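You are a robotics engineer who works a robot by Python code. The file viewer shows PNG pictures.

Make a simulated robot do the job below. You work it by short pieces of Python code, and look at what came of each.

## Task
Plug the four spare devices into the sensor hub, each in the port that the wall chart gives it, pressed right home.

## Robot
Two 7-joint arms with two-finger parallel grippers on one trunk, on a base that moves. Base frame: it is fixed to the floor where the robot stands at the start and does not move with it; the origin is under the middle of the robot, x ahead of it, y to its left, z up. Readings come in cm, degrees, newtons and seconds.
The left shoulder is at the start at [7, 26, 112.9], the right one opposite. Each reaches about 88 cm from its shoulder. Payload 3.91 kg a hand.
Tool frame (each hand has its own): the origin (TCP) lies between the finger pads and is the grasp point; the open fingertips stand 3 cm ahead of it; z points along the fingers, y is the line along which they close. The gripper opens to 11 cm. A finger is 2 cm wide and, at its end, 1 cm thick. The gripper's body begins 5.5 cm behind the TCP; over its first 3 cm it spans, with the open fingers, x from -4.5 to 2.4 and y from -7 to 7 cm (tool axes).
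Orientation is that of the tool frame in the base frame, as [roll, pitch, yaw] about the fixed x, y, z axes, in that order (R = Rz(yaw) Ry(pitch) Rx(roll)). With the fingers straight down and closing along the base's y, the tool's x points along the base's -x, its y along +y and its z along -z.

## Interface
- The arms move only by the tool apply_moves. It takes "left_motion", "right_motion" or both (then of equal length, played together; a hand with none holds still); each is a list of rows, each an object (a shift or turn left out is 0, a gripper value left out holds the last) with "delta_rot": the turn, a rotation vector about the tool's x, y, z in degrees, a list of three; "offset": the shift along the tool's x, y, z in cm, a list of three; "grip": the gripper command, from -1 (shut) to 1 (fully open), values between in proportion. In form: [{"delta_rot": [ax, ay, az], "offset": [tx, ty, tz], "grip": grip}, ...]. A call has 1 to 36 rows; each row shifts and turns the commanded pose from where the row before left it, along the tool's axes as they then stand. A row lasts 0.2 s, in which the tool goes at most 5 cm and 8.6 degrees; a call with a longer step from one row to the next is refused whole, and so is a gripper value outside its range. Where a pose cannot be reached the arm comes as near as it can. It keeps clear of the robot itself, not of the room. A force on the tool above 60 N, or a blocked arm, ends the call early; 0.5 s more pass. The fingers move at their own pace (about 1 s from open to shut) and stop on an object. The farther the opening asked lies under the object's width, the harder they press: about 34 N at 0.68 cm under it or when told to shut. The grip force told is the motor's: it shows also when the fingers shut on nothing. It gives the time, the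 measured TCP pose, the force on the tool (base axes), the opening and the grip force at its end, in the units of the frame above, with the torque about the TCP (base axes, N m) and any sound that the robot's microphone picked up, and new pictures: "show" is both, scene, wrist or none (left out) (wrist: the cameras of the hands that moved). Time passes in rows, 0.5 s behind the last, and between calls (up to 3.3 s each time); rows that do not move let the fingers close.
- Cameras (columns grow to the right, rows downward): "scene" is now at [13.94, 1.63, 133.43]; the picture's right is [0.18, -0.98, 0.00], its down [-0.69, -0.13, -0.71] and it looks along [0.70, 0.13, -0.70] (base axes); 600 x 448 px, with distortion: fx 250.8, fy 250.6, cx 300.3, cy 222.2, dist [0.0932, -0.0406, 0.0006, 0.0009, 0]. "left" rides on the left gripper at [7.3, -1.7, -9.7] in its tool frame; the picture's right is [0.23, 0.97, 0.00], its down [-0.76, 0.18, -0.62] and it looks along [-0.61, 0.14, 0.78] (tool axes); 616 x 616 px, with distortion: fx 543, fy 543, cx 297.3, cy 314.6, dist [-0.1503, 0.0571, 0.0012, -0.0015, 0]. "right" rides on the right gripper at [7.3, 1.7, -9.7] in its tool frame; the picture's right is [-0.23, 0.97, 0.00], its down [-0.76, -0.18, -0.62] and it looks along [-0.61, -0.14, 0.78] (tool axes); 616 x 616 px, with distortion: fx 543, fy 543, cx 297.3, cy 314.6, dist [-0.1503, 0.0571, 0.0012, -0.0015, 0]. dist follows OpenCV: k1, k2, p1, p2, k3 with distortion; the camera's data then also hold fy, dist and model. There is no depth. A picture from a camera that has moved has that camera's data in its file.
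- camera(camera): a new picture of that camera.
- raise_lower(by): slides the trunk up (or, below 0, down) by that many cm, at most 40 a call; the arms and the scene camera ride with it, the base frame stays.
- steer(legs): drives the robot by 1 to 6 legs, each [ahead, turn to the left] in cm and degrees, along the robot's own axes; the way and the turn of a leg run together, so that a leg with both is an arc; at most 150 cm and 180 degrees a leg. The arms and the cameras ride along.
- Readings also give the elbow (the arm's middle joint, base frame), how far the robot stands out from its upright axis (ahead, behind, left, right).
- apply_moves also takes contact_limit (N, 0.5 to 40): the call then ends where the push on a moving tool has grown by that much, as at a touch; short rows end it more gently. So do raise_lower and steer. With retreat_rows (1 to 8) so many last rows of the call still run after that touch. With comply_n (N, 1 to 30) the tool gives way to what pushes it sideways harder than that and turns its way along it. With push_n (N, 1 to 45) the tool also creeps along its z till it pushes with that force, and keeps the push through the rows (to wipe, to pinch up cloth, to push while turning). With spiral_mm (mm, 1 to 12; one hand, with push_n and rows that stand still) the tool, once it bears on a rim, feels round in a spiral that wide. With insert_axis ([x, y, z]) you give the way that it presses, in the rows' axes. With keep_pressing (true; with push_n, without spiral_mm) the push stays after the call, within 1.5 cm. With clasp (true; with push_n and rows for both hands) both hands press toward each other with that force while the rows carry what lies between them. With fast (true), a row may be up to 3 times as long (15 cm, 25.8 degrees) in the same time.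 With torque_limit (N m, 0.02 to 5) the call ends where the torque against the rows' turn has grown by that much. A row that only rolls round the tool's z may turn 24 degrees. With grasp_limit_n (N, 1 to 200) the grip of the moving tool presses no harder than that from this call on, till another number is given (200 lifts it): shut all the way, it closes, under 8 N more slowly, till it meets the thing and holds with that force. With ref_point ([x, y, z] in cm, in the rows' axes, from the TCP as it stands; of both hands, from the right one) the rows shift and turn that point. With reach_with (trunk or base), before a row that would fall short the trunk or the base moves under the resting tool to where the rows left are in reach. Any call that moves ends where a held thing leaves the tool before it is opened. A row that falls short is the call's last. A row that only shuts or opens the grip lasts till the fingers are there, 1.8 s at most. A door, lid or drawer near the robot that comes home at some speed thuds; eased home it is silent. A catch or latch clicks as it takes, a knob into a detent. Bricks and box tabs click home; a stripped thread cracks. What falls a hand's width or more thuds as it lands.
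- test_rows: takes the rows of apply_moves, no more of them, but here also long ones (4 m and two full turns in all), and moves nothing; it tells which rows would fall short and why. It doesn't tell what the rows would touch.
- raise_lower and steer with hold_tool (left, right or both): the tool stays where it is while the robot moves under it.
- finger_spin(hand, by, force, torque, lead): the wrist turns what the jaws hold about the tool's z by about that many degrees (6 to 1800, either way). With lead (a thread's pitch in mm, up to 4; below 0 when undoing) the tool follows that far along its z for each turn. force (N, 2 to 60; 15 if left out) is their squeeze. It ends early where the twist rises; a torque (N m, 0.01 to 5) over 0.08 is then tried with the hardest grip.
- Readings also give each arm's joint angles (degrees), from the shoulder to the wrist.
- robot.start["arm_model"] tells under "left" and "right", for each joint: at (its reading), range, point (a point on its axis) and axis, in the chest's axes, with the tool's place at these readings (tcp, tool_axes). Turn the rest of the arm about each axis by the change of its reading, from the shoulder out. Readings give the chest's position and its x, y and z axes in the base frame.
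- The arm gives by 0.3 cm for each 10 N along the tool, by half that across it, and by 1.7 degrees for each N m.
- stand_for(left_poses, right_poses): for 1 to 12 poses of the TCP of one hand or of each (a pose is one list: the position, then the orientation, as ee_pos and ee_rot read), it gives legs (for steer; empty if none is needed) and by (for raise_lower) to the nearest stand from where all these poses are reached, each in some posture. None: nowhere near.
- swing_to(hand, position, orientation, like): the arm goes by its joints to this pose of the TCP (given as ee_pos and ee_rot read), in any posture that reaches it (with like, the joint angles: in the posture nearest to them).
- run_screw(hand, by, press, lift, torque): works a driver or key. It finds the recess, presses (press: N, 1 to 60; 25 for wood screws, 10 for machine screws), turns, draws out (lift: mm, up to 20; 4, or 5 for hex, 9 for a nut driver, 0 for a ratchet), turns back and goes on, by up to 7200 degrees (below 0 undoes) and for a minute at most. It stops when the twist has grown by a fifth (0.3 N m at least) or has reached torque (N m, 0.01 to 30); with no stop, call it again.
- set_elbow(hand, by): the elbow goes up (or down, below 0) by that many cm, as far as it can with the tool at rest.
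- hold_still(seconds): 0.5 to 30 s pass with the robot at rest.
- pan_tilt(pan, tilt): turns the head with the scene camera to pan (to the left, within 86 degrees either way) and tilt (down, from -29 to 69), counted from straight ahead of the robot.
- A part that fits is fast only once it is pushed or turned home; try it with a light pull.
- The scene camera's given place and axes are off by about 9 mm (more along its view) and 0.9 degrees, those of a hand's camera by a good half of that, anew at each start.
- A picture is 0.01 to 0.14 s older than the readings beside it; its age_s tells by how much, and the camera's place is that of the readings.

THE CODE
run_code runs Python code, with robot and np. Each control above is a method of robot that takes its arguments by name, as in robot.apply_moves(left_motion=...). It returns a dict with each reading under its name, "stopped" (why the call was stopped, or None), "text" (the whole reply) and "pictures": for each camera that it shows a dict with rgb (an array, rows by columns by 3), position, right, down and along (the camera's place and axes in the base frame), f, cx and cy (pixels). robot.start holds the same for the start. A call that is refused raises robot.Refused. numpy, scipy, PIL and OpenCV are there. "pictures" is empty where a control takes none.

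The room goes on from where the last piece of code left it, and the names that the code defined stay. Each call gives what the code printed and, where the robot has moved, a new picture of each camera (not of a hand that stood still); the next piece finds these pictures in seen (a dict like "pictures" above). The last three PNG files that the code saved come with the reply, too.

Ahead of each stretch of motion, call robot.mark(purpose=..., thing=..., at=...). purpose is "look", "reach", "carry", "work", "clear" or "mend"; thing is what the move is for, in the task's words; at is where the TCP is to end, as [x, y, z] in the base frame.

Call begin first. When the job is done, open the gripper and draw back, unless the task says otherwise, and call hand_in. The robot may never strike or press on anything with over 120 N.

Request:
begin()

```text
The code runs in /workdir/runs/start0.
time: 0.0
left_ee_pos: [50.34, 25.91, 113.16]
left_ee_rot: [180.0, 0.0, -180.0]
left_force: [-0.4, 0.2, 0.4]
left_torque: [0.01, 0.0, 0.0]
left_width: 11.01
left_finger_force: 0.0
left_joint angles: [138.5, 28.4, -118.0, 97.6, -83.6, 40.8, 150.8]
left_elbow: [31.05, 41.77, 137.89]
right_ee_pos: [36.78, -12.14, 117.95]
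right_ee_rot: [-180.0, 0.1, 180.0]
right_force: [0.5, -0.9, 1.0]
right_torque: [0.0, 0.01, -0.02]
right_width: 11.0
right_finger_force: 0.0
right_joint angles: [140.7, 20.5, -90.1, 115.6, -83.6, 50.3, -171.9]
right_elbow: [30.07, -36.37, 141.31]
trunk travel left (down, up): [-63.9, 30.1]
robot x, y, heading: [0.34, 0.17, 0.2]
stands out: [55.6, 28.4, 49.5, 42.0]
chest position: [-0.08, -0.06, 112.8]
chest axes: [[1.0, 0.0, -0.0002], [0.0, 1.0, 0.0], [0.0002, 0.0, 1.0]]
head pan, tilt: [10.3, 44.7]
at 0 s; pictures: scene, right, left
```

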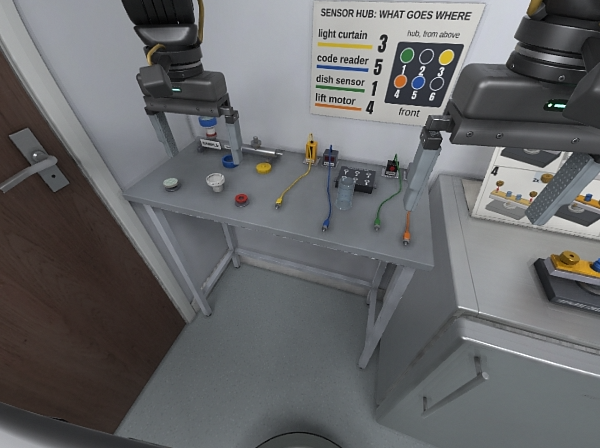

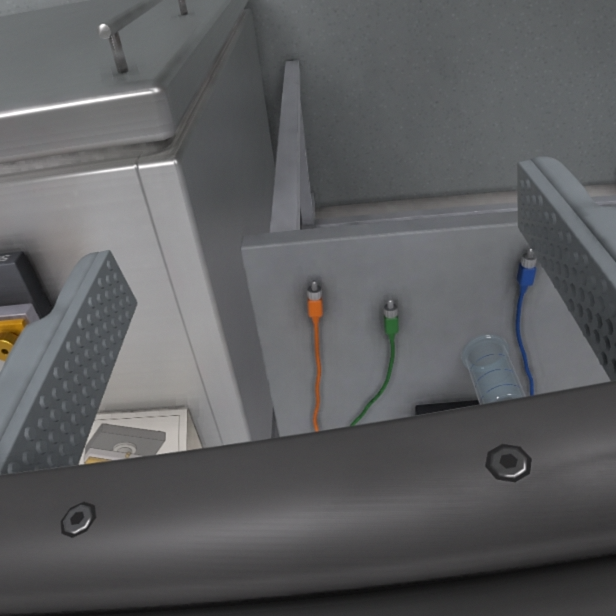

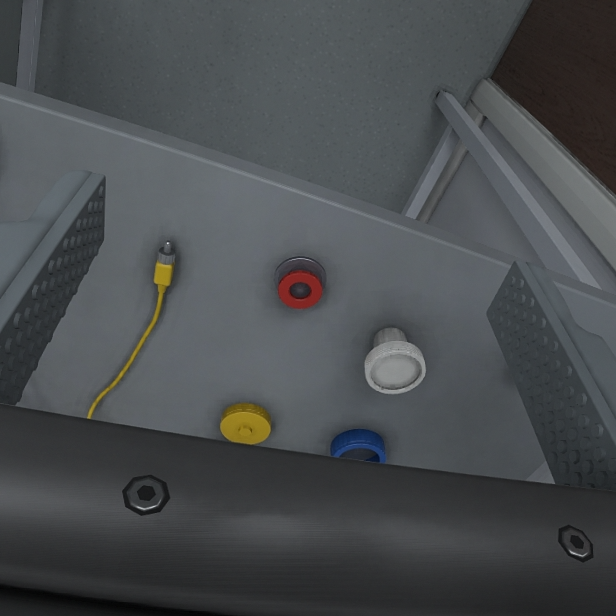

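```python
from PIL import Image
import cv2
print(robot.start.keys())
P=robot.start['pictures']
for k,v in P.items():
    print(k,{a:b for a,b in v.items() if a!='rgb'})
def crop(img,x0,y0,x1,y1,s,name):
    im=Image.fromarray(img[y0:y1,x0:x1]).resize((int((x1-x0)*s),int((y1-y0)*s)),Image.BICUBIC); im.save(name)
crop(P['scene']['rgb'],290,0,500,130,5,'a.png')
crop(P['scene']['rgb'],260,120,450,270,6,'b.png')
print(robot.start['arm_model'])
```

```text
dict_keys(['stopped', 'text', 'time', 'left_ee_pos', 'left_ee_rot', 'left_force', 'left_torque', 'left_width', 'left_finger_force', 'left_joint angles', 'left_elbow', 'right_ee_pos', 'right_ee_rot', 'right_force', 'right_torque', 'right_width', 'right_finger_force', 'right_joint angles', 'right_elbow', 'trunk travel left (down, up)', 'robot x, y, heading', 'stands out', 'chest position', 'chest axes', 'head pan, tilt', 'pictures', 'arm_model'])
scene {'position': array([ 13.94,   1.63, 133.43]), 'right': array([ 0.1786, -0.9839,  0.    ]), 'down': array([-0.6919, -0.1256, -0.711 ]), 'along': array([ 0.6995,  0.1269, -0.7032]), 'f': 250.8, 'cx': 300.3, 'cy': 222.2, 'fy': 250.6, 'dist': array([ 0.0932, -0.0406,  0.0006,  0.0009,  0.    ]), 'model': 'radial', 'age_s': 0.105}
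right {'position': array([ 29.55, -10.23, 127.77]), 'right': array([ 0.2288,  0.9735, -0.001 ]), 'down': array([ 0.7618, -0.1785,  0.6227]), 'along': array([ 0.6061, -0.1433, -0.7824]), 'f': 543.0, 'cx': 297.3, 'cy': 314.6, 'fy': 543.0, 'dist': array([-0.1503,  0.0571,  0.0012, -0.0015,  0.    ]), 'model': 'radial', 'age_s': 0.09}
left {'position': array([ 42.9 ,  24.24, 122.71]), 'right': array([-2.286e-01,  9.735e-01, -4.000e-04]), 'down': array([0.7611, 0.1791, 0.6234]), 'along': array([ 0.6069,  0.1422, -0.7819]), 'f': 543.0, 'cx': 297.3, 'cy': 314.6, 'fy': 543.0, 'dist': array([-0.1503,  0.0571,  0.0012, -0.0015,  0.    ]), 'model': 'radial', 'age_s': 0.096}
{'left': {'at': [138.48, 28.38, -118.03, 97.55, -83.65, 40.81, 150.84], 'range': [[-66.0, 170.0], [-23.0, 147.0], [-147.0, 147.0], [2.0, 144.0], [-84.0, 84.0], [-115.0, 115.0], [-172.0, 172.0]], 'point': [[6.98, 18.77, 0.01], [6.98, 26.01, 0.01], [13.6, 31.41, 7.49], [31.0, 41.59, 24.95], [45.76, 23.41, 25.03], [50.19, 25.89, 19.16], [50.18, 25.89, 13.66]], 'axis': [[0.0, -1.0, 0.0], [-0.7488, 0.0, 0.6627], [-0.5831, -0.4753, -0.6589], [0.513, 0.4134, -0.7523], [-0.6608, -0.3691, -0.6535], [-0.4877, 0.873, 0.0001], [0.0002, -0.0001, 1.0]], 'slides': [False, False, False, False, False, False, False], 'tcp': [50.18, 25.89, 0.16], 'tool_axes': [[-1.0, -0.0004, 0.0002], [-0.0004, 1.0, 0.0001], [-0.0002, 0.0001, -1.0]]}, 'right': {'at': [140.68, 20.49, -90.11, 115.61, -83.65, 50.35, -171.89], 'range': [[-66.0, 170.0], [-23.0, 147.0], [-147.0, 147.0], [2.0, 144.0], [-84.0, 84.0], [-115.0, 115.0], [-172.0, 172.0]], 'point': [[6.98, -18.78, 0.01], [6.98, -26.02, 0.01], [13.72, -29.99, 8.23], [30.13, -36.36, 28.27], [30.81, -12.97, 29.03], [36.72, -12.13, 24.08], [36.72, -12.13, 18.58]], 'axis': [[0.0, -1.0, 0.0], [0.7738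, 0.0, -0.6335], [0.5934, -0.3501, 0.7248], [-0.7733, 0.0018, 0.634], [0.6316, 0.0892, 0.7701], [-0.1404, 0.9901, 0.0004], [0.0003, 0.0004, -1.0]], 'slides': [False, False, False, False, False, False, False], 'tcp': [36.72, -12.12, 5.08], 'tool_axes': [[-1.0, 0.0007, -0.0003], [0.0007, 1.0, 0.0004], [0.0003, 0.0004, -1.0]]}}
at 0 s; pictures: a.png, b.png
```

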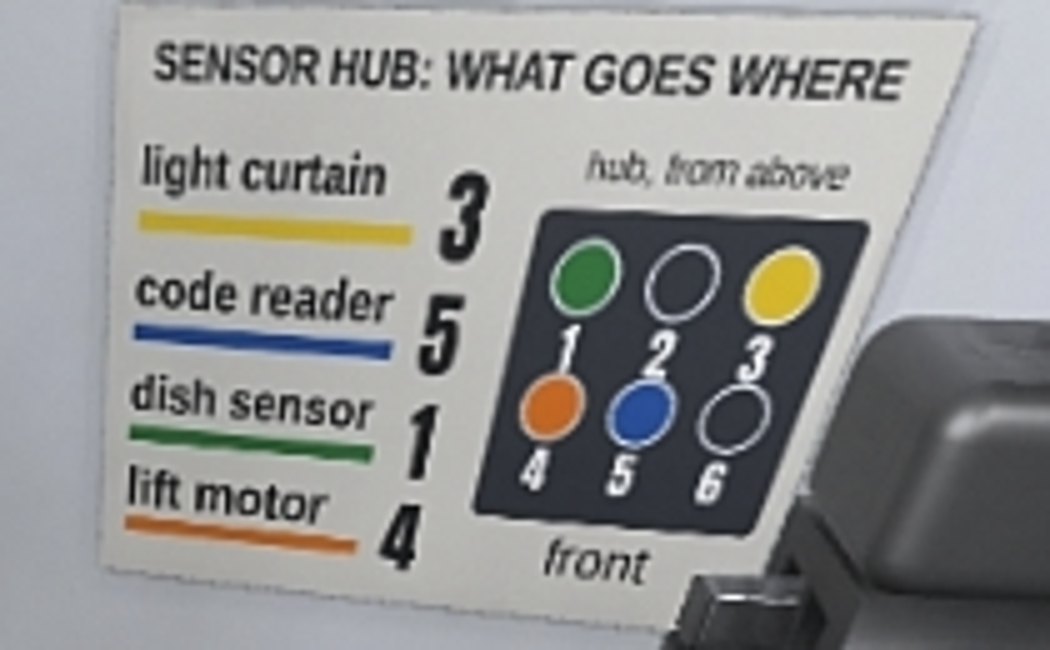

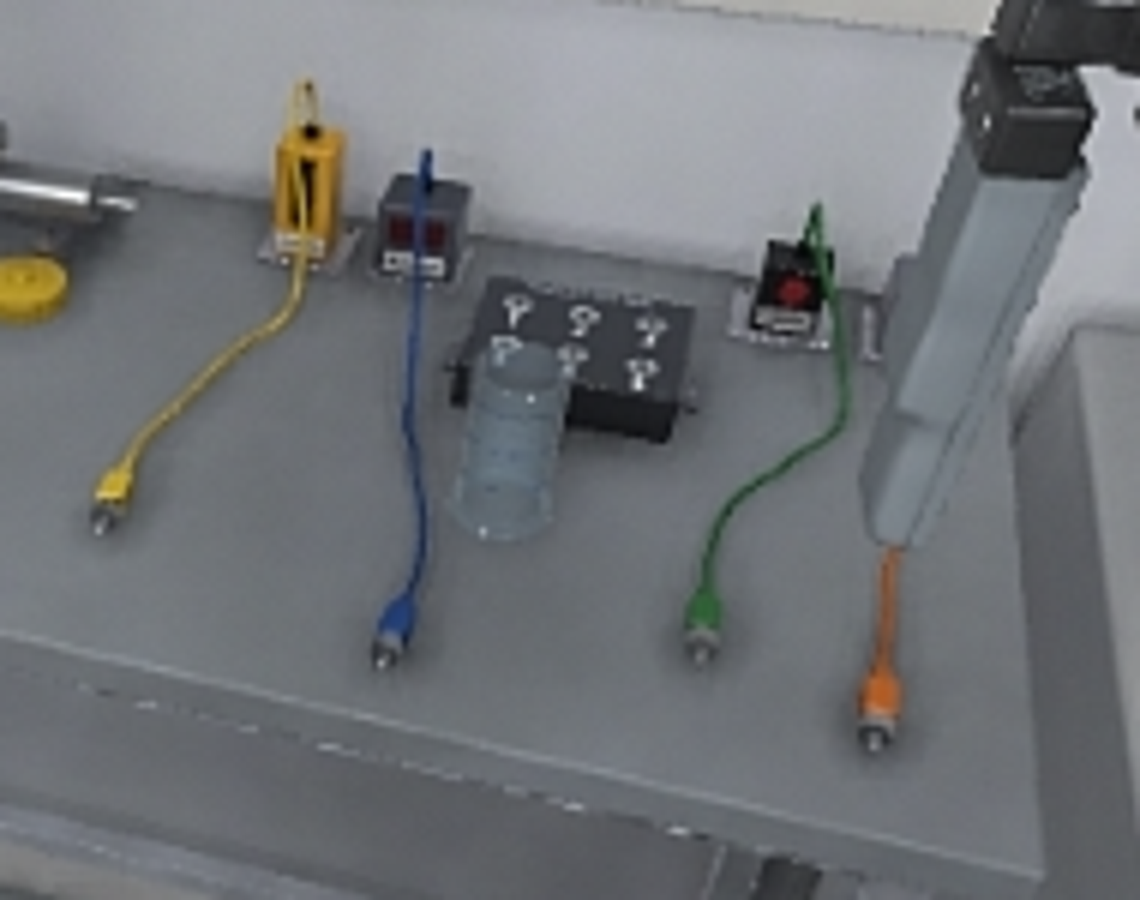

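```python
from scipy.spatial.transform import Rotation as Rot
np.set_printoptions(precision=2,suppress=True,linewidth=160)
def Kof(c): return np.array([[c['f'],0,c['cx']],[0,c.get('fy',c['f']),c['cy']],[0,0,1.]])
def ray(c,uv):
    p=cv2.undistortPointsIter(np.array([[uv]],float),Kof(c),np.array(c['dist'],float),None,None,(cv2.TERM_CRITERIA_COUNT|cv2.TERM_CRITERIA_EPS,50,1e-9))[0,0]
    d=p[0]*np.array(c['right'])+p[1]*np.array(c['down'])+np.array(c['along'])
    return np.array(c['position'],float),d/np.linalg.norm(d)
def proj(c,X):
    X=np.atleast_2d(np.array(X,float))-c['position']
    Xc=np.stack([X@c['right'],X@c['down'],X@c['along']],1)
    return cv2.projectPoints(Xc,np.zeros(3),np.zeros(3),Kof(c),np.array(c['dist'],float))[0][:,0]
def tri(obs):
    A=np.zeros((3,3));b=np.zeros(3);rs=[ray(c,uv) for c,uv in obs]
    for o,d in rs:
        M=np.eye(3)-np.outer(d,d);A+=M;b+=M@o
    X=np.linalg.solve(A,b)
    return X,[float(np.round(np.linalg.norm(np.cross(X-o,d)),2)) for o,d in rs]
def onz(c,uv,z):
    o,d=ray(c,uv);return o+d*(z-o[2])/d[2]
S,Rr,L=P['scene'],P['right'],P['left']
def b2(u,v): return (260+(u+.5)/6-.5,120+(v+.5)/6-.5)
print('orange body',tri([(S,b2(880,692)),(Rr,(315.5,308))]))
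print('green body',tri([(S,b2(704,610)),(Rr,(391,325))]))
print('blue body',tri([(S,b2(397,620)),(Rr,(527,275))]))
print('yellow body',tri([(S,b2(114,486)),(L,(164,273))]))
print('table corner',tri([(S,b2(1040,876)),(Rr,(243,246))]))
print('red',tri([(S,(241,198)),(L,(300,290))]))
print('white',tri([(S,(215,179)),(L,(395,368))]))
crop(Rr['rgb'],280,230,580,440,4,'a.png')
crop(L['rgb'],120,220,220,320,8,'b.png')
```

```text
orange body (array([ 59.39, -15.82,  88.36]), [0.32, 0.32])
green body (array([63.09, -9.25, 88.24]), [0.3, 0.3])
blue body (array([59.86,  3.48, 88.55]), [0.3, 0.3])
yellow body (array([71.34, 18.9 , 83.79]), [0.09, 0.09])
table corner (array([ 52.32, -20.81,  86.97]), [0.36, 0.36])
red (array([70.71, 30.86, 83.48]), [0.18, 0.18])
white (array([76.67, 41.66, 85.02]), [0.29, 0.29])
at 0 s; pictures: a.png, b.png
```

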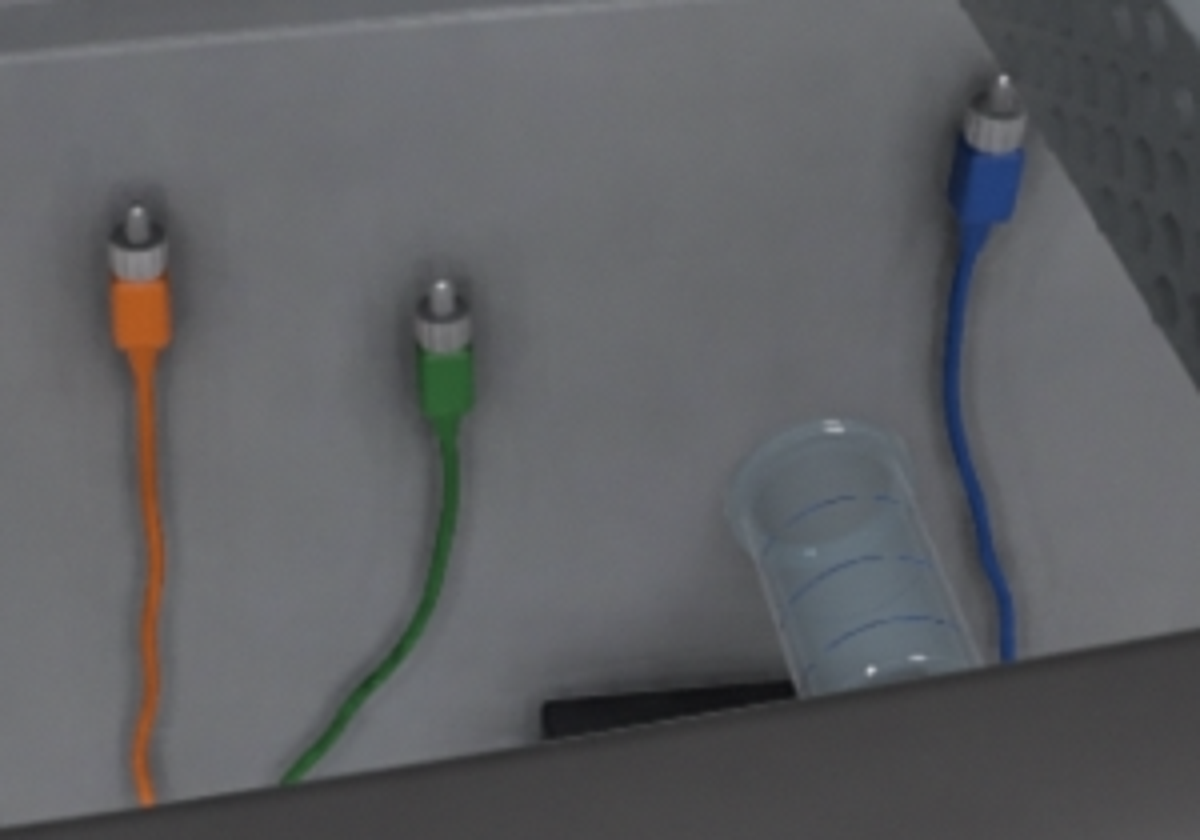

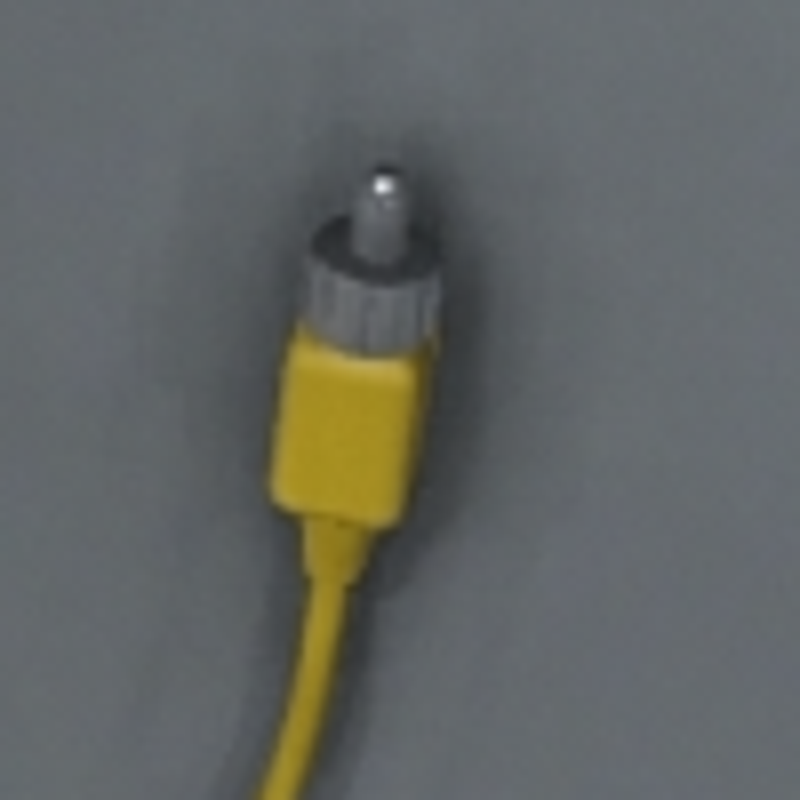

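```python
def ortho(c,z,xr=(40,110),yr=(-35,65),s=10):
    xs=np.arange(xr[1],xr[0],-1/s);ys=np.arange(yr[1],yr[0],-1/s)
    XX,YY=np.meshgrid(xs,ys,indexing='ij')
    X=np.stack([XX.ravel(),YY.ravel(),np.full(XX.size,z)],1)
    Xc=X-c['position'];d=Xc@c['along'];a=Xc@c['right']/d;b=Xc@c['down']/d
    k1,k2,p1,p2,k3=c['dist'];r2=a*a+b*b;f=1+k1*r2+k2*r2*r2
    u=(a*f+2*p1*a*b+p2*(r2+2*a*a))*c['f']+c['cx'];v=(b*f+p1*(r2+2*b*b)+2*p2*a*b)*c.get('fy',c['f'])+c['cy']
    u[(d<=0)|(r2>2.5)]=-10
    im=cv2.remap(c['rgb'],u.reshape(XX.shape).astype('f'),v.reshape(XX.shape).astype('f'),cv2.INTER_CUBIC)
    return im
def grid(im,xr,yr,s,step=10):
    im=im.copy()
    for x in range(int(np.ceil(xr[0]/step)*step),int(xr[1])+1,step):
        r=int((xr[1]-x)*s);cv2.line(im,(0,r),(im.shape[1],r),(255,255,0),1);cv2.putText(im,str(x),(2,r-2),0,.4,(255,255,0))
    for y in range(int(np.ceil(yr[0]/step)*step),int(yr[1])+1,step):
        q=int((yr[1]-y)*s);cv2.line(im,(q,0),(q,im.shape[0]),(255,255,0),1);cv2.putText(im,str(y),(q+2,12),0,.4,(255,255,0))
    return im
xr=(40,110);yr=(-35,75)
Image.fromarray(grid(ortho(S,85,xr,yr),xr,yr,10)).save('a.png')
Image.fromarray(grid(np.maximum(ortho(Rr,85,xr,yr),ortho(L,85,xr,yr)),xr,yr,10)).save('b.png')
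Image.fromarray(S['rgb']).resize((1500,1120),Image.BICUBIC).save('c.png')
```

```text
at 0 s; pictures: a.png, b.png, c.png
```

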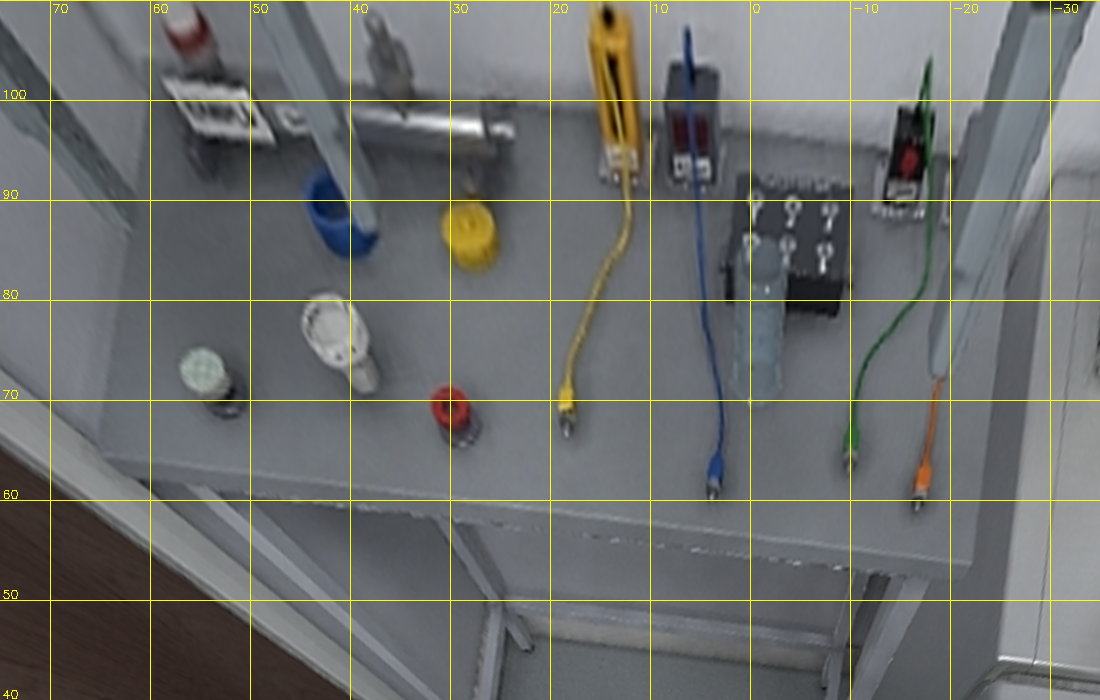

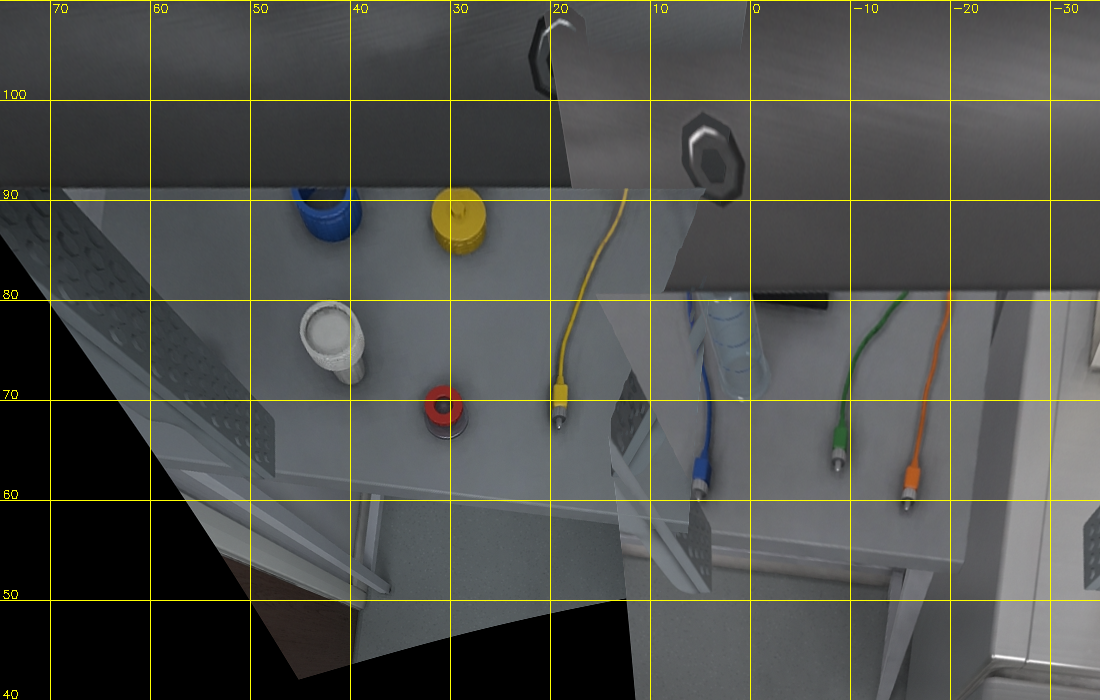

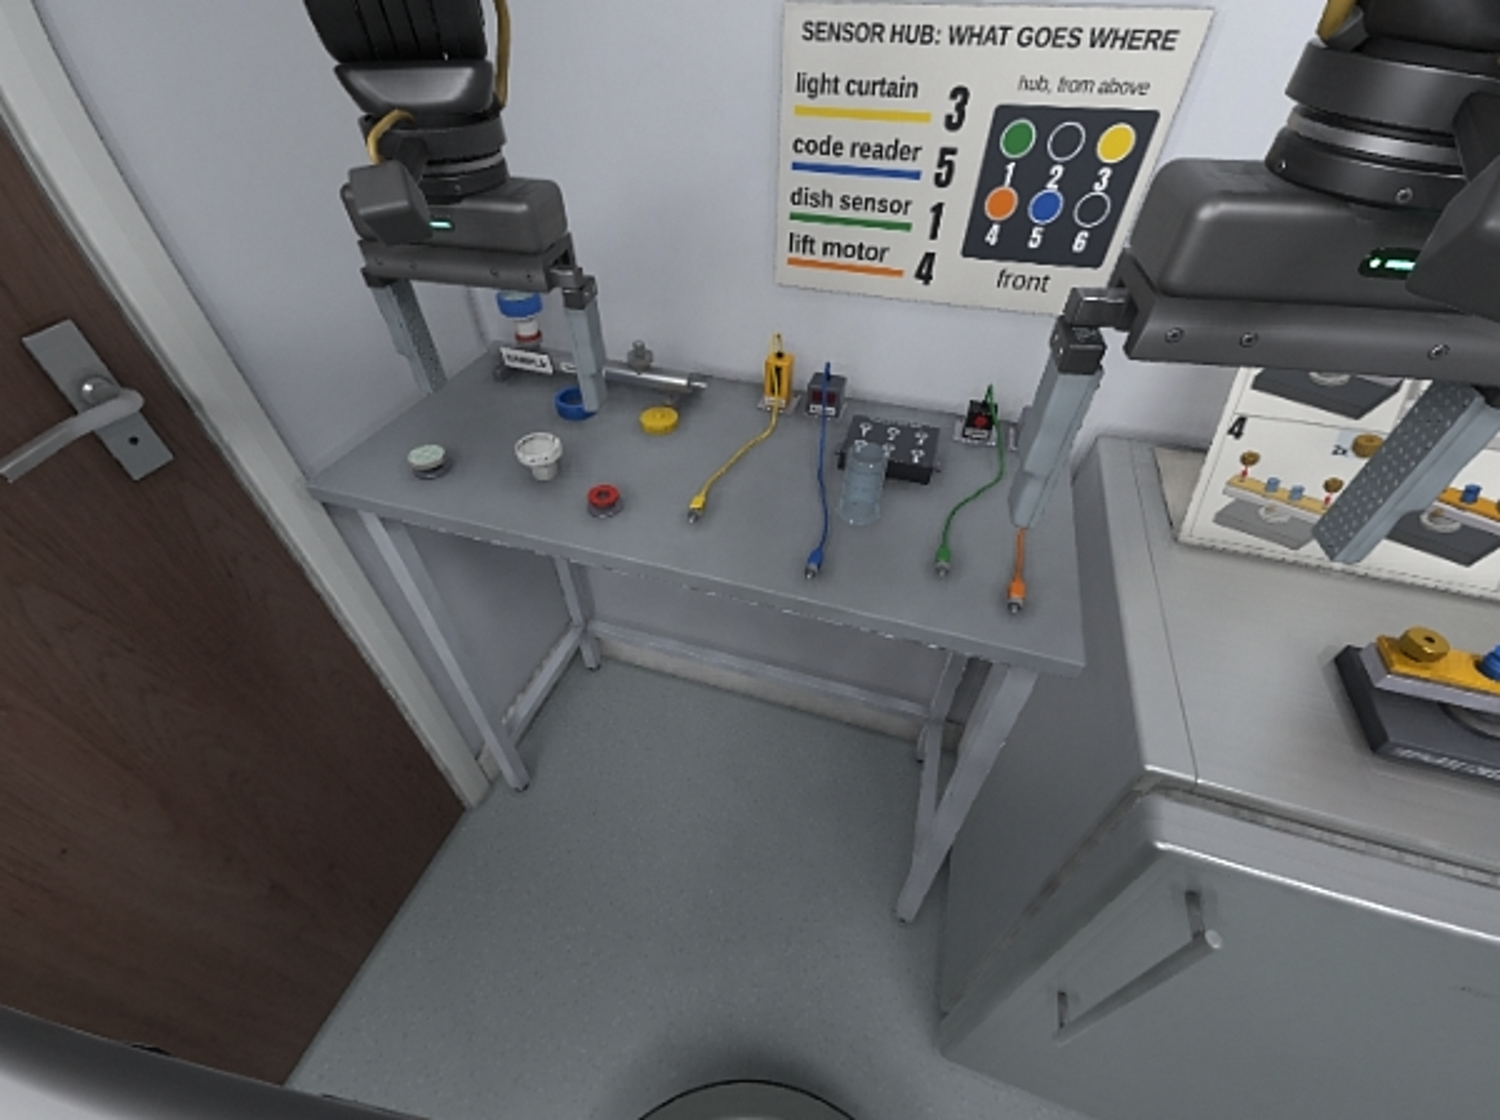

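```python
from scipy.optimize import least_squares
AM=robot.start['arm_model']
def rodr(a,t):
    K=np.array([[0,-a[2],a[1]],[a[2],0,-a[0]],[-a[1],a[0],0]]);return np.eye(3)+np.sin(t)*K+(1-np.cos(t))*K@K
MD={}
for h in AM:
    m=AM[h];ax=np.array(m['axis']);ax/=np.linalg.norm(ax,axis=1)[:,None]
    MD[h]=dict(at=np.array(m['at']),rg=np.array(m['range']),pt=np.array(m['point']),ax=ax,tcp=np.array(m['tcp']),R=Rot.from_matrix(np.array(m['tool_axes']).T).as_matrix())
def fk(h,q):
    m=MD[h];R=np.eye(3);t=np.zeros(3);pts=[];axs=[]
    for i in range(7):
        pts.append(R@m['pt'][i]+t);axs.append(R@m['ax'][i])
        Ri=rodr(m['ax'][i],np.radians(q[i]-m['at'][i]));ti=m['pt'][i]-Ri@m['pt'][i]
        t=R@ti+t;R=R@Ri
    return R@m['tcp']+t,R@m['R'],np.array(pts),np.array(axs)
def ik(h,p,R,q0,it=60,marg=2):
    m=MD[h];q=np.array(q0,float);lo=m['rg'][:,0]+marg;hi=m['rg'][:,1]-marg;q=np.clip(q,lo,hi)
    for k in range(it):
        pp,RR,pts,axs=fk(h,q)
        e=np.r_[p-pp,25*cv2.Rodrigues(R@RR.T)[0].ravel()]
        if np.linalg.norm(e)<.03:break
        J=np.vstack([np.cross(axs,pp-pts).T,25*axs.T])
        act=np.ones(7,bool)
        for _ in range(3):
            Ja=J*act;dq=np.degrees(Ja.T@np.linalg.solve(Ja@Ja.T+2*np.eye(6),e))
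            bad=((q<=lo)&(dq<0))|((q>=hi)&(dq>0))
            if not (bad&act).any():break
            act&=~bad
        dq*=min(1,20/(np.abs(dq).max()+1e-9));q=np.clip(q+dq,lo,hi)
    return q,np.linalg.norm(e)
rng=np.random.default_rng(0)
def ikall(h,p,R,n=10):
    m=MD[h];out=[]
    for k in range(n):
        q0=m['at'] if k==0 else rng.uniform(m['rg'][:,0],m['rg'][:,1])
        q,e=ik(h,p,R,q0,40)
        if e<.2:out.append(q)
    return out
def Rz(d): return Rot.from_euler('z',d,degrees=True).as_matrix()
def Ry(d): return Rot.from_euler('y',d,degrees=True).as_matrix()
R0=np.diag([-1.,1,-1])
def Rtool(yaw,pitch,flip=False):
    # pitch>0: fingers point back toward the robot; <0: forward
    return Rz(yaw)@Ry(pitch)@R0@(Rz(180) if flip else np.eye(3))
print(Rtool(0,45)[:,2],Rtool(0,-45)[:,2])
for h in MD: print(h,fk(h,np.zeros(7))[0],fk(h,np.zeros(7))[1][:,2]);print(fk(h,np.zeros(7))[2]);print(fk(h,np.zeros(7))[3])
import time
t=time.time()
for bx in (10,20):
  for cz in (113,128,140):
    ch=np.array([bx,0,cz])
    s=''
    for h,pl in (('right',[62.5,-16,85.8]),('right',[66,-9,85.8]),('left',[63,4.5,85.8]),('left',[70.5,19,85.8])):
        s+=' | '
        for th in (15,30,45,60):
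            R=Rtool(-7,th);s+=str(len(ikall(h,np.array(pl)-2.3*R[:,2]-ch,R,5)))
    print(bx,cz,s)
print(time.time()-t)
```

```text
[-0.71  0.   -0.71] [ 0.71  0.   -0.71]
left [  7.01  26.   -87.81] [ 0. -0. -1.]
[[  6.98  18.77   0.01]
 [  6.98  26.01   0.01]
 [  6.98  26.01 -11.34]
 [ 10.09  26.01 -37.83]
 [  7.    26.01 -61.04]
 [  7.    26.01 -68.81]
 [  7.01  26.   -74.31]]
[[ 0. -1.  0.]
 [ 1.  0.  0.]
 [-0.  0.  1.]
 [ 0. -1.  0.]
 [ 1.  0.  0.]
 [-0. -1.  0.]
 [-0.  0.  1.]]
right [  6.99 -26.02 -87.79] [ 0.  0. -1.]
[[  6.98 -18.78   0.01]
 [  6.98 -26.02   0.01]
 [  6.97 -26.02 -11.34]
 [ 10.08 -26.02 -37.83]
 [  6.99 -26.02 -61.04]
 [  6.99 -26.02 -68.79]
 [  6.99 -26.02 -74.29]]
[[ 0. -1.  0.]
 [-1.  0. -0.]
 [ 0. -0. -1.]
 [ 0. -1.  0.]
 [-1. -0. -0.]
 [ 0. -1.  0.]
 [ 0.  0. -1.]]
10 113  | 0000 | 1000 | 1000 | 3000
10 128  | 0200 | 0100 | 1100 | 1000
10 140  | 1100 | 0000 | 3000 | 1000
20 113  | 1100 | 1200 | 0110 | 2100
20 128  | 0010 | 2000 | 1200 | 1200
20 140  | 0010 | 1210 | 1200 | 2000
16.00899624824524
at 0 s; pictures: none, as the robot has not moved
```

```python
def _rx(t): c,s=np.cos(t),np.sin(t);o=np.zeros_like(t);return np.stack([np.stack([o+1,o,o],-1),np.stack([o,c,-s],-1),np.stack([o,s,c],-1)],-2)
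def _ry(t): c,s=np.cos(t),np.sin(t);o=np.zeros_like(t);return np.stack([np.stack([c,o,s],-1),np.stack([o,o+1,o],-1),np.stack([-s,o,c],-1)],-2)
def _rz(t): c,s=np.cos(t),np.sin(t);o=np.zeros_like(t);return np.stack([np.stack([c,-s,o],-1),np.stack([s,c,o],-1),np.stack([o,o,o+1],-1)],-2)
RT0={h:np.round(fk(h,np.zeros(7))[1]) for h in MD};print(RT0)
G7=np.radians(np.arange(-172,172.1,4));G6=np.radians(np.arange(-115,115.1,5))
def aik(h,p,R):
    sg=1 if h=='left' else -1
    Sh=np.array([6.98,26.01*sg,0]);F7=R@RT0[h].T
    W6=p+19.0*F7[:,2]
    F6=F7@_rz(-sg*G7)
    v6=np.einsum('nji,j->ni',F6,Sh-W6)
    def res(v6,q6):
        c,s=np.cos(q6),np.sin(q6)
        vx=c*v6[...,0]-s*v6[...,2];vz=s*v6[...,0]+c*v6[...,2]-7.77;vy=v6[...,1]+0*c
        r=np.hypot(vy,vz)
        return np.hypot(vx-3.09,r-23.21)-37.957,vx,vy,vz,r
    f=res(v6[:,None,:],G6[None,:])[0]
    i,j=np.nonzero(f[:,:-1]*f[:,1:]<0)
    if len(i)==0:return np.zeros((0,7)),np.zeros(0)
    q6=G6[j]+(G6[1]-G6[0])*f[i,j]/(f[i,j]-f[i,j+1]);q7=G7[i]
    _,vx,vy,vz,r=res(v6[i],q6)
    a5=np.arctan2(vy,vz)
    q4=np.arctan2(-3.1,37.83)-np.arctan2(vx-3.09,r-23.21);q4=-q4
    F3=F6[i]@_ry(q6)@_rx(-a5)@_ry(q4)
    e=Rot.from_matrix(F3).as_euler('YXZ')
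    out=[]
    for alt in (0,1):
        a,b,c=(e[:,0],e[:,1],e[:,2]) if alt==0 else (e[:,0]+np.pi,np.pi-e[:,1],e[:,2]+np.pi)
        Q=np.degrees(np.stack([-a,sg*b,sg*c,q4,sg*a5,q6,q7],1));Q=(Q+180)%360-180
        out.append(Q)
    Q=np.vstack(out);rg=MD[h]['rg']
    mg=np.minimum(Q-rg[:,0],rg[:,1]-Q).min(1)
    k=mg>0
    return Q[k],mg[k]
for h in MD:
    p,R,_,_=fk(h,MD[h]['at']+np.array([0,0,0,0,10,0,5]))
    Q,mg=aik(h,p,R);print(h,len(Q))
    for q in Q[::6]: print(q,np.linalg.norm(fk(h,q)[0]-p).round(2),np.abs(fk(h,q)[1]-R).max().round(3))
print(onz(S,(300,432),20),onz(S,(300,432),30),onz(S,(300,432),0))
print('cab',[onz(S,(1145/2.5,770/2.5),z) for z in (85,90,95)],onz(S,(945/2.5,1050/2.5),0),onz(S,(1100/2.5,437/2.5),90))
print('legs',onz(S,(905/2.5,920/2.5),0),onz(S,(522/2.5,790/2.5),0),onz(S,(592/2.5,668/2.5),0))
print('door',onz(S,(470/2.5,810/2.5),0),onz(S,(285/2.5,1085/2.5),0))
```

```text
{'left': array([[-1.,  0.,  0.],
       [ 0.,  1., -0.],
       [-0., -0., -1.]]), 'right': array([[-1., -0.,  0.],
       [-0.,  1.,  0.],
       [-0.,  0., -1.]])}
left 4
[ 148.49  -21.6   140.43   98.55   67.53   42.87 -152.  ] 0.02 0.0
right 4
[ 135.57   19.95  -82.39  115.05  -81.94   48.64 -168.  ] 0.05 0.0
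[26.83  4.12 20.  ] [25.69  3.9  30.  ] [29.1   4.55  0.  ]
cab [array([ 43.86, -24.75,  85.  ]), array([ 40.77, -22.03,  90.  ]), array([ 37.68, -19.31,  95.  ])] [ 38.7  -26.24   0.  ] [ 84.07 -27.47  90.  ]
legs [ 56.41 -19.94   0.  ] [66.86 61.52  0.  ] [99.4  58.18  0.  ]
door [61.13 70.29  0.  ] [15.88 77.19  0.  ]
at 0 s; pictures: none, as the robot has not moved
```

```python
G7=np.radians(np.arange(-172,172.1,4));G6=np.radians(np.arange(-115,115.1,5))
def aik(h,p,R):
    sg=1 if h=='left' else -1
    Sh=np.array([6.98,26.01*sg,0]);F7=R@RT0[h].T
    W6=p+19.0*F7[:,2];v7=F7.T@(Sh-W6)
    def res(q7,q6):
        c7,s7=np.cos(sg*q7),np.sin(sg*q7)
        x=c7*v7[0]-s7*v7[1];y=s7*v7[0]+c7*v7[1];z=v7[2]
        c,s=np.cos(q6),np.sin(q6)
        vx=c*x-s*z;vz=s*x+c*z-7.77;vy=y+0*c
        r=np.hypot(vy,vz)
        return np.hypot(vx-3.09,r-23.21)-37.957,vx,vy,vz,r
    f=res(G7[:,None],G6[None,:])[0]
    i,j=np.nonzero(f[:,:-1]*f[:,1:]<0)
    q6=G6[j]+(G6[1]-G6[0])*f[i,j]/(f[i,j]-f[i,j+1]);q7=G7[i]
    i,j=np.nonzero(f[:-1]*f[1:]<0)
    q7=np.r_[q7,G7[i]+(G7[1]-G7[0])*f[i,j]/(f[i,j]-f[i+1,j])];q6=np.r_[q6,G6[j]]
    if len(q6)==0:return np.zeros((0,7)),np.zeros(0)
    _,vx,vy,vz,r=res(q7,q6)
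    a5=np.arctan2(vy,vz)
    q4=np.arctan2(vx-3.09,r-23.21)-np.arctan2(-3.1,37.83)
    F3=F7@_rz(-sg*q7)@_ry(q6)@_rx(-a5)@_ry(q4)
    e=Rot.from_matrix(F3).as_euler('YXZ')
    out=[]
    for alt in (0,1):
        a,b,c=(e[:,0],e[:,1],e[:,2]) if alt==0 else (e[:,0]+np.pi,np.pi-e[:,1],e[:,2]+np.pi)
        Q=np.degrees(np.stack([-a,sg*b,sg*c,q4,sg*a5,q6,q7],1));Q=(Q+180)%360-180
        out.append(Q)
    Q=np.vstack(out);rg=MD[h]['rg']
    mg=np.minimum(Q-rg[:,0],rg[:,1]-Q).min(1)
    k=mg>0;o=np.argsort(-mg[k])
    return Q[k][o],mg[k][o]
def best(h,p,R):
    Q,mg=aik(h,p,R);return (int(mg[0]) if len(mg) else -1)
for flip in (False,True):
  print('flip',flip)
  for bx in (10,20,28):
    for cz in (113,125,140):
      ch=np.array([bx,0,cz]);s=''
      for h,pl in (('right',[62.5,-16,85.8]),('right',[66,-9,85.8]),('right',[63,4.5,85.8]),('left',[63,4.5,85.8]),('left',[70.5,19,85.8])):
        s+=' | '
        for th in (0,15,30,45,60):
            R=Rtool(-7,th,flip);s+='%3d'%best(h,np.array(pl)-2.3*R[:,2]-ch,R)
      print(bx,cz,s)
```

```text
flip False
10 113  |  -1  8 11 -1 -1 |   2 11 -1 -1 -1 |   7  7 -1 -1 -1 |   4 15 -1 -1 -1 |  21  9 -1 -1 -1
10 125  |   4 13 12 -1 -1 |   8 15  0 -1 -1 |   4  3  0 -1 -1 |  12 16 -1 -1 -1 |  22 11  5 -1 -1
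10 140  |  20 23 15 -1 -1 |  21 15 -1 -1 -1 |   8  1 -1 -1 -1 |  21 11 -1 -1 -1 |  27 19 -1 -1 -1
20 113  |   8  2  1 12 -1 |  12  6  4 11  4 |  15 12 11  8  8 |   8  4  8  9  1 |   8 16  9 -1 -1
20 125  |   4 -1  8 13 -1 |   8  1  9  5 -1 |  12  8  6  1  0 |   4  4 12 -1 -1 |  12 19 12 -1 -1
20 140  |  10 13 19  2 -1 |  13 14 16  9 -1 |  10  9  2 -1 -1 |  12 17  7  5 -1 |  28 22 13 -1 -1
28 113  |  -1 -1  5 -1  8 |  15 15  8  5 11 |  11 16 16 16 14 |  15 12  8  4 12 |  -1  4 12  7 -1
28 125  |  -1  4 -1  5 14 |  18  8  4  8  9 |  10 13 12  9  5 |  13  5  1 10  0 |  -1  8 15  8 -1
28 140  |  10  4 12 18 -1 |  10  4 12 13 -1 |  12  6  8  2 -1 |  10  8 14  4 -1 |  20 20 18  1 -1
flip True
10 113  |  23 20 11 -1 -1 |  22 17 -1 -1 -1 |  12  7 -1 -1 -1 |  24 17 -1 -1 -1 |  21  9 -1 -1 -1
10 125  |  20 21 12 -1 -1 |  23 19  0 -1 -1 |  11  3  0 -1 -1 |  22 16 -1 -1 -1 |  22 11  5 -1 -1
10 140  |  26 23 15 -1 -1 |  23 15 -1 -1 -1 |   8  1 -1 -1 -1 |  21 11 -1 -1 -1 |  27 14 -1 -1 -1
20 113  |  11 22 22 14 -1 |  21 25 20 11  4 |  15 16 14  9  8 |  24 24 20  9  1 |  16 18  9 -1 -1
20 125  |  16 24 19 13 -1 |  20 24 21  5 -1 |  13 14 10  3  0 |  22 21 17 -1 -1 |  24 19 12 -1 -1
20 140  |  27 25 19  2 -1 |  25 25 16  9 -1 |  13  9  2 -1 -1 |  24 20  7  5 -1 |  28 22 13 -1 -1
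28 113  |  -1 -1 18 22 18 |  15 21 25 23 16 |  11 16 19 18 15 |  15 26 24 20 12 |  17 20 17  7 -1
28 125  |  -1 20 20 22 14 |  22 21 22 20  9 |  10 16 17 13  7 |  19 23 21 17  0 |  20 19 15  8 -1
28 140  |  24 22 22 18 -1 |  21 26 21 13 -1 |  12 14 11  2 -1 |  23 21 18  4 -1 |  26 21 18  1 -1
at 0 s; pictures: none, as the robot has not moved
```

```python
yaws=(-90,-70,-50,-30,-10,10,30,50,70,90)
print('yaws',yaws)
for flip in (False,True):
  print('flip',flip)
  for bx,cz in ((20,113),(20,125),(20,138),(27,113),(27,125),(27,138)):
    ch=np.array([bx,0,cz])
    for th in (20,35,50):
      s=''
      for h in ('right','left'):
        s+=' | '+h
        for yw in yaws:
            R=Rtool(yw,th-90,flip);s+='%3d'%best(h,np.array([83,-3,90.7])-2.3*R[:,2]-ch,R)
      print(bx,cz,th,s)
```

```text
yaws (-90, -70, -50, -30, -10, 10, 30, 50, 70, 90)
flip False
20 113 20  | right -1 -1 -1 -1 12 33 31 38 51 53 | left 46 52 41 35 32 12 -1 -1 -1 -1
20 113 35  | right -1 -1 -1 -1 11 25 34 40 50 49 | left 42 47 43 38 25 11  0 -1 -1 -1
20 113 50  | right -1 -1 -1  6 12 11 32 42 41 41 | left 36 40 38 28 13  8 -1 -1 -1 -1
20 125 20  | right -1 -1  1  7 20 35 43 50 54 47 | left 40 47 48 42 30 21 10 -1 -1 -1
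20 125 35  | right -1  1  2 10 23 42 43 49 52 45 | left 38 45 45 41 33 23 11  3 -1 -1
20 125 50  | right -1  1  3 10 19 23 41 45 45 41 | left 33 38 38 33 21 19 12  5 -1 -1
20 138 20  | right -1 -1 -1 13 22 34 43 47 44 15 | left -1 37 40 35 25 14  1 -1 -1 -1
20 138 35  | right -1 -1  5 19 29 38 45 47 45 35 | left 27 38 40 36 29 20  8 -1 -1 -1
20 138 50  | right -1 -1 11 20 28 36 41 43 41 32 | left 24 33 35 33 27 20 11 -1 -1 -1
27 113 20  | right -1 -1 -1 -1  0 20 18 24 35 50 | left 52 37 28 23 19  0 -1 -1 -1 -1
27 113 35  | right -1 -1 -1 -1  1 16 20 25 35 47 | left 49 37 29 22 15  0 -1 -1 -1 -1
27 113 50  | right -1 -1 -1  5 12  8 16 30 37 42 | left 42 39 35 16  9  6 -1 -1 -1 -1
27 125 20  | right -1 -1 -1 -1  8 26 32 37 47 55 | left 48 49 39 37 24  9 -1 -1 -1 -1
27 125 35  | right -1 -1 -1 -1 13 32 30 35 44 52 | left 46 46 39 35 30 12  0 -1 -1 -1
27 125 50  | right -1 -1 -1  2 11 22 34 37 44 44 | left 41 43 41 30 21 11  1 -1 -1 -1
27 138 20  | right -1 -1  6 10 19 33 47 52 52 45 | left 38 45 45 39 25 15  7 -1 -1 -1
27 138 35  | right -1  0  8 15 28 39 48 52 52 46 | left 39 45 45 40 31 22 13  1 -1 -1
27 138 50  | right -1  7 10 18 31 39 45 48 48 43 | left 36 40 40 37 31 24 16  7 -1 -1
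flip True
20 113 20  | right -1 -1 -1 -1 12 33 31 38 51 53 | left 46 52 41 35 32 12 -1 -1 -1 -1
20 113 35  | right -1 -1 -1 -1 11 25 34 40 50 49 | left 42 47 43 38 25 11  0 -1 -1 -1
20 113 50  | right -1 -1 -1  6 15 26 33 42 41 41 | left 36 40 38 31 20  9 -1 -1 -1 -1
20 125 20  | right -1 -1  1  7 20 32 43 49 52 47 | left 40 47 48 42 30 21 10 -1 -1 -1
20 125 35  | right -1  1  2 10 23 42 43 49 52 45 | left 38 45 45 41 33 23 11  3 -1 -1
20 125 50  | right -1  1  3 10 19 28 41 45 45 41 | left 33 38 38 33 22 19 12  5 -1 -1
20 138 20  | right -1 -1 -1 13 22 34 43 47 44 15 | left -1 37 40 35 25 14  1 -1 -1 -1
20 138 35  | right -1 -1  5 19 29 38 45 47 45 35 | left 27 38 40 36 29 20  8 -1 -1 -1
20 138 50  | right -1 -1 11 20 28 36 41 43 41 32 | left 24 33 35 33 27 20 11 -1 -1 -1
27 113 20  | right -1 -1 -1 -1  0 20 18 24 35 50 | left 52 37 28 23 19  0 -1 -1 -1 -1
27 113 35  | right -1 -1 -1 -1  1 16 20 25 35 47 | left 49 37 29 26 15  0 -1 -1 -1 -1
27 113 50  | right -1 -1 -1  5 12 23 26 30 37 42 | left 42 39 35 28 16  6 -1 -1 -1 -1
27 125 20  | right -1 -1 -1 -1  8 24 32 36 46 48 | left 48 48 39 37 24  9 -1 -1 -1 -1
27 125 35  | right -1 -1 -1 -1 13 32 30 35 44 48 | left 46 46 39 35 30 12  0 -1 -1 -1
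27 125 50  | right -1 -1 -1  2 11 24 34 37 44 44 | left 41 43 41 31 21 11  1 -1 -1 -1
27 138 20  | right -1 -1  6 10 20 24 42 46 45 41 | left 38 45 45 38 23 15  7 -1 -1 -1
27 138 35  | right -1  0  8 15 28 39 48 52 48 40 | left 39 45 45 40 31 22 13  1 -1 -1
27 138 50  | right -1  7 10 18 31 39 45 48 48 42 | left 36 40 40 37 31 24 16  7 -1 -1
at 0 s; pictures: none, as the robot has not moved
```

```python
def c3(u,v): return ((u+.5)/2.5-.5,(v+.5)/2.5-.5)
print('cab top corner',tri([(S,c3(1147,770)),(Rr,(178,158))]))
print('door corner',tri([(S,c3(1160,845)),(Rr,(158,92))]))
print('handle top',tri([(S,c3(1213,940)),(Rr,(105,32))]))
for z in (0,5,10,15): print(z,onz(S,c3(945,1050),z),onz(S,c3(955,1066),z))
# glass
for z in (84,85,86,87):
    g=onz(S,b2(503,505),z);g2=onz(Rr,(280+822/4,230+500/4),z)
    o,d=ray(S,b2(522,372));top=o+d*(g[0]-o[0])/d[0]
    print(z,'foot',g,g2,'top',top)
crop(S['rgb'],320,155,385,220,14,'a.png')
crop(S['rgb'],360,260,600,448,4,'b.png')
```

```text
cab top corner (array([ 43.54, -23.9 ,  86.11]), [0.45, 0.45])
door corner (array([ 38.41, -24.02,  84.67]), [0.46, 0.46])
handle top (array([ 33.4 , -27.07,  82.3 ]), [0.36, 0.36])
0 [ 38.77 -26.13   0.  ] [ 37.03 -27.61   0.  ]
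5 [ 37.84 -25.09   5.  ] [ 36.16 -26.51   5.  ]
10 [ 36.91 -24.05  10.  ] [ 35.3  -25.42  10.  ]
15 [ 35.98 -23.01  15.  ] [ 34.43 -24.32  15.  ]
84 foot [73.23 -0.83 84.  ] [73.86  0.93 84.  ] top [73.23 -0.71 92.07]
85 foot [72.03 -0.78 85.  ] [72.85  0.67 85.  ] top [72.03 -0.67 92.91]
86 foot [70.83 -0.73 86.  ] [71.84  0.42 86.  ] top [70.83 -0.62 93.75]
87 foot [69.63 -0.68 87.  ] [70.83  0.16 87.  ] top [69.63 -0.57 94.58]
at 0 s; pictures: a.png, b.png
```

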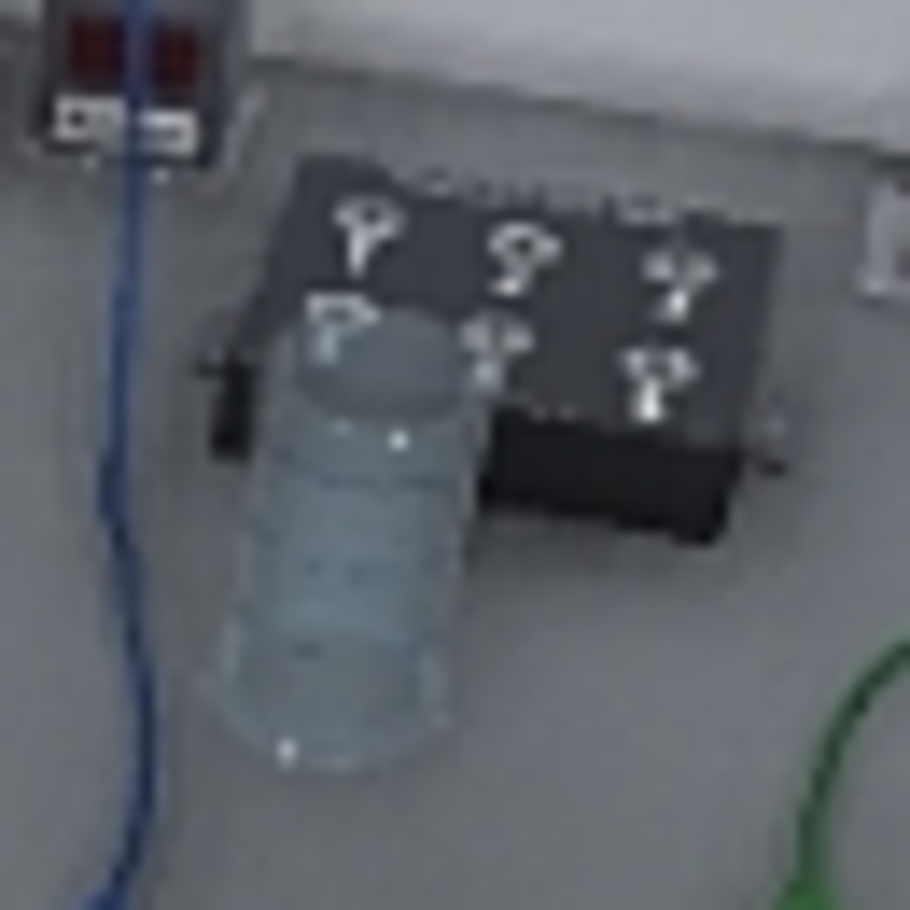

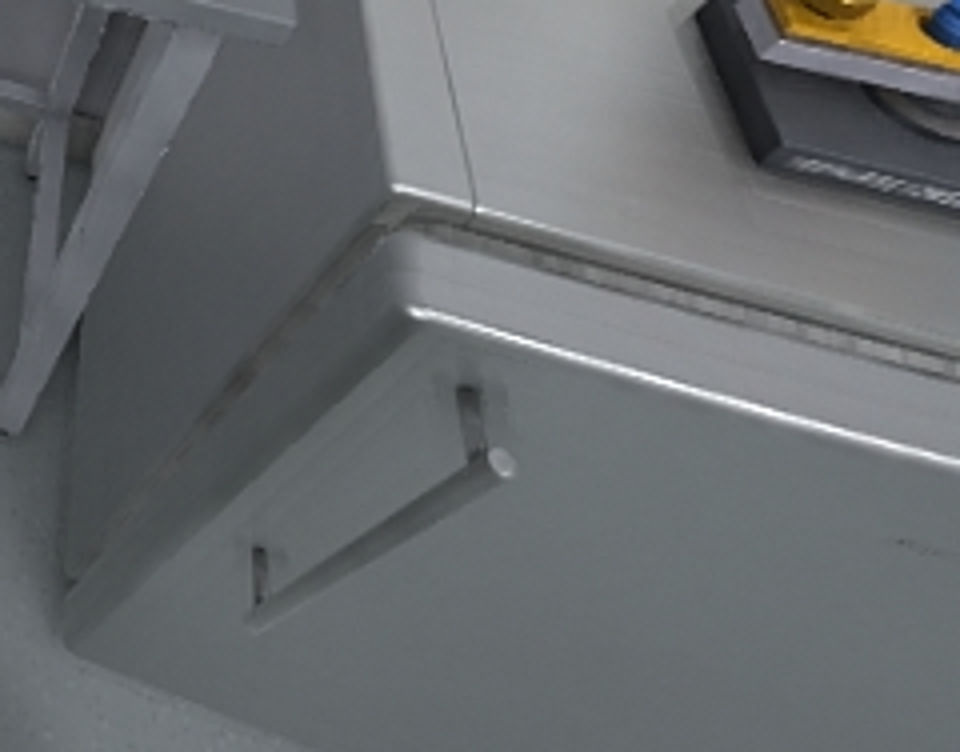

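```python
def pose(r,h): return np.array(r[h+'_ee_pos'],float),Rot.from_euler('xyz',r[h+'_ee_rot'],degrees=True).as_matrix()
def overlay(c,box,s,segs=(),pts=(),name='a.png'):
    x0,y0,x1,y1=box
    im=np.array(Image.fromarray(c['rgb'][y0:y1,x0:x1]).resize((int((x1-x0)*s),int((y1-y0)*s)),Image.BICUBIC))
    f=lambda X:[tuple(int(round(a)) for a in ((u+.5-x0)*s-.5,(v+.5-y0)*s-.5)) for u,v in proj(c,X)]
    for a,b in segs:
        q=f(np.linspace(a,b,6))
        for i in range(5):cv2.line(im,q[i],q[i+1],(255,0,255),1)
    for p_ in pts: cv2.drawMarker(im,f(p_)[0],(0,255,0),cv2.MARKER_CROSS,10,1)
    Image.fromarray(im).save(name)
def boxsegs(p,R,lo,hi):
    import itertools
    C=[np.array(c) for c in itertools.product(*zip(lo,hi))]
    return [(p+R@a,p+R@b) for i,a in enumerate(C) for b in C[i+1:] if (a!=b).sum()==1]
p,R=pose(robot.start,'left')
overlay(S,(110,0,270,180),6,boxsegs(p,R,(-4.5,-7,-8.5),(2.4,7,-5.5))+boxsegs(p,R,(-1,5.5,-3),(1,6.5,3))+boxsegs(p,R,(-1,-6.5,-3),(1,-5.5,3)),[p+R@np.array([7.3,-1.7,-9.7]),p,p+R@np.array([0,0,-13.5]),p+R@np.array([0,0,-19])],'a.png')
p,R=pose(robot.start,'right')
overlay(S,(390,0,600,240),5,boxsegs(p,R,(-4.5,-7,-8.5),(2.4,7,-5.5))+boxsegs(p,R,(-1,5.5,-3),(1,6.5,3))+boxsegs(p,R,(-1,-6.5,-3),(1,-5.5,3)),[p+R@np.array([7.3,1.7,-9.7]),p],'b.png')
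```

```text
at 0 s; pictures: a.png, b.png
```

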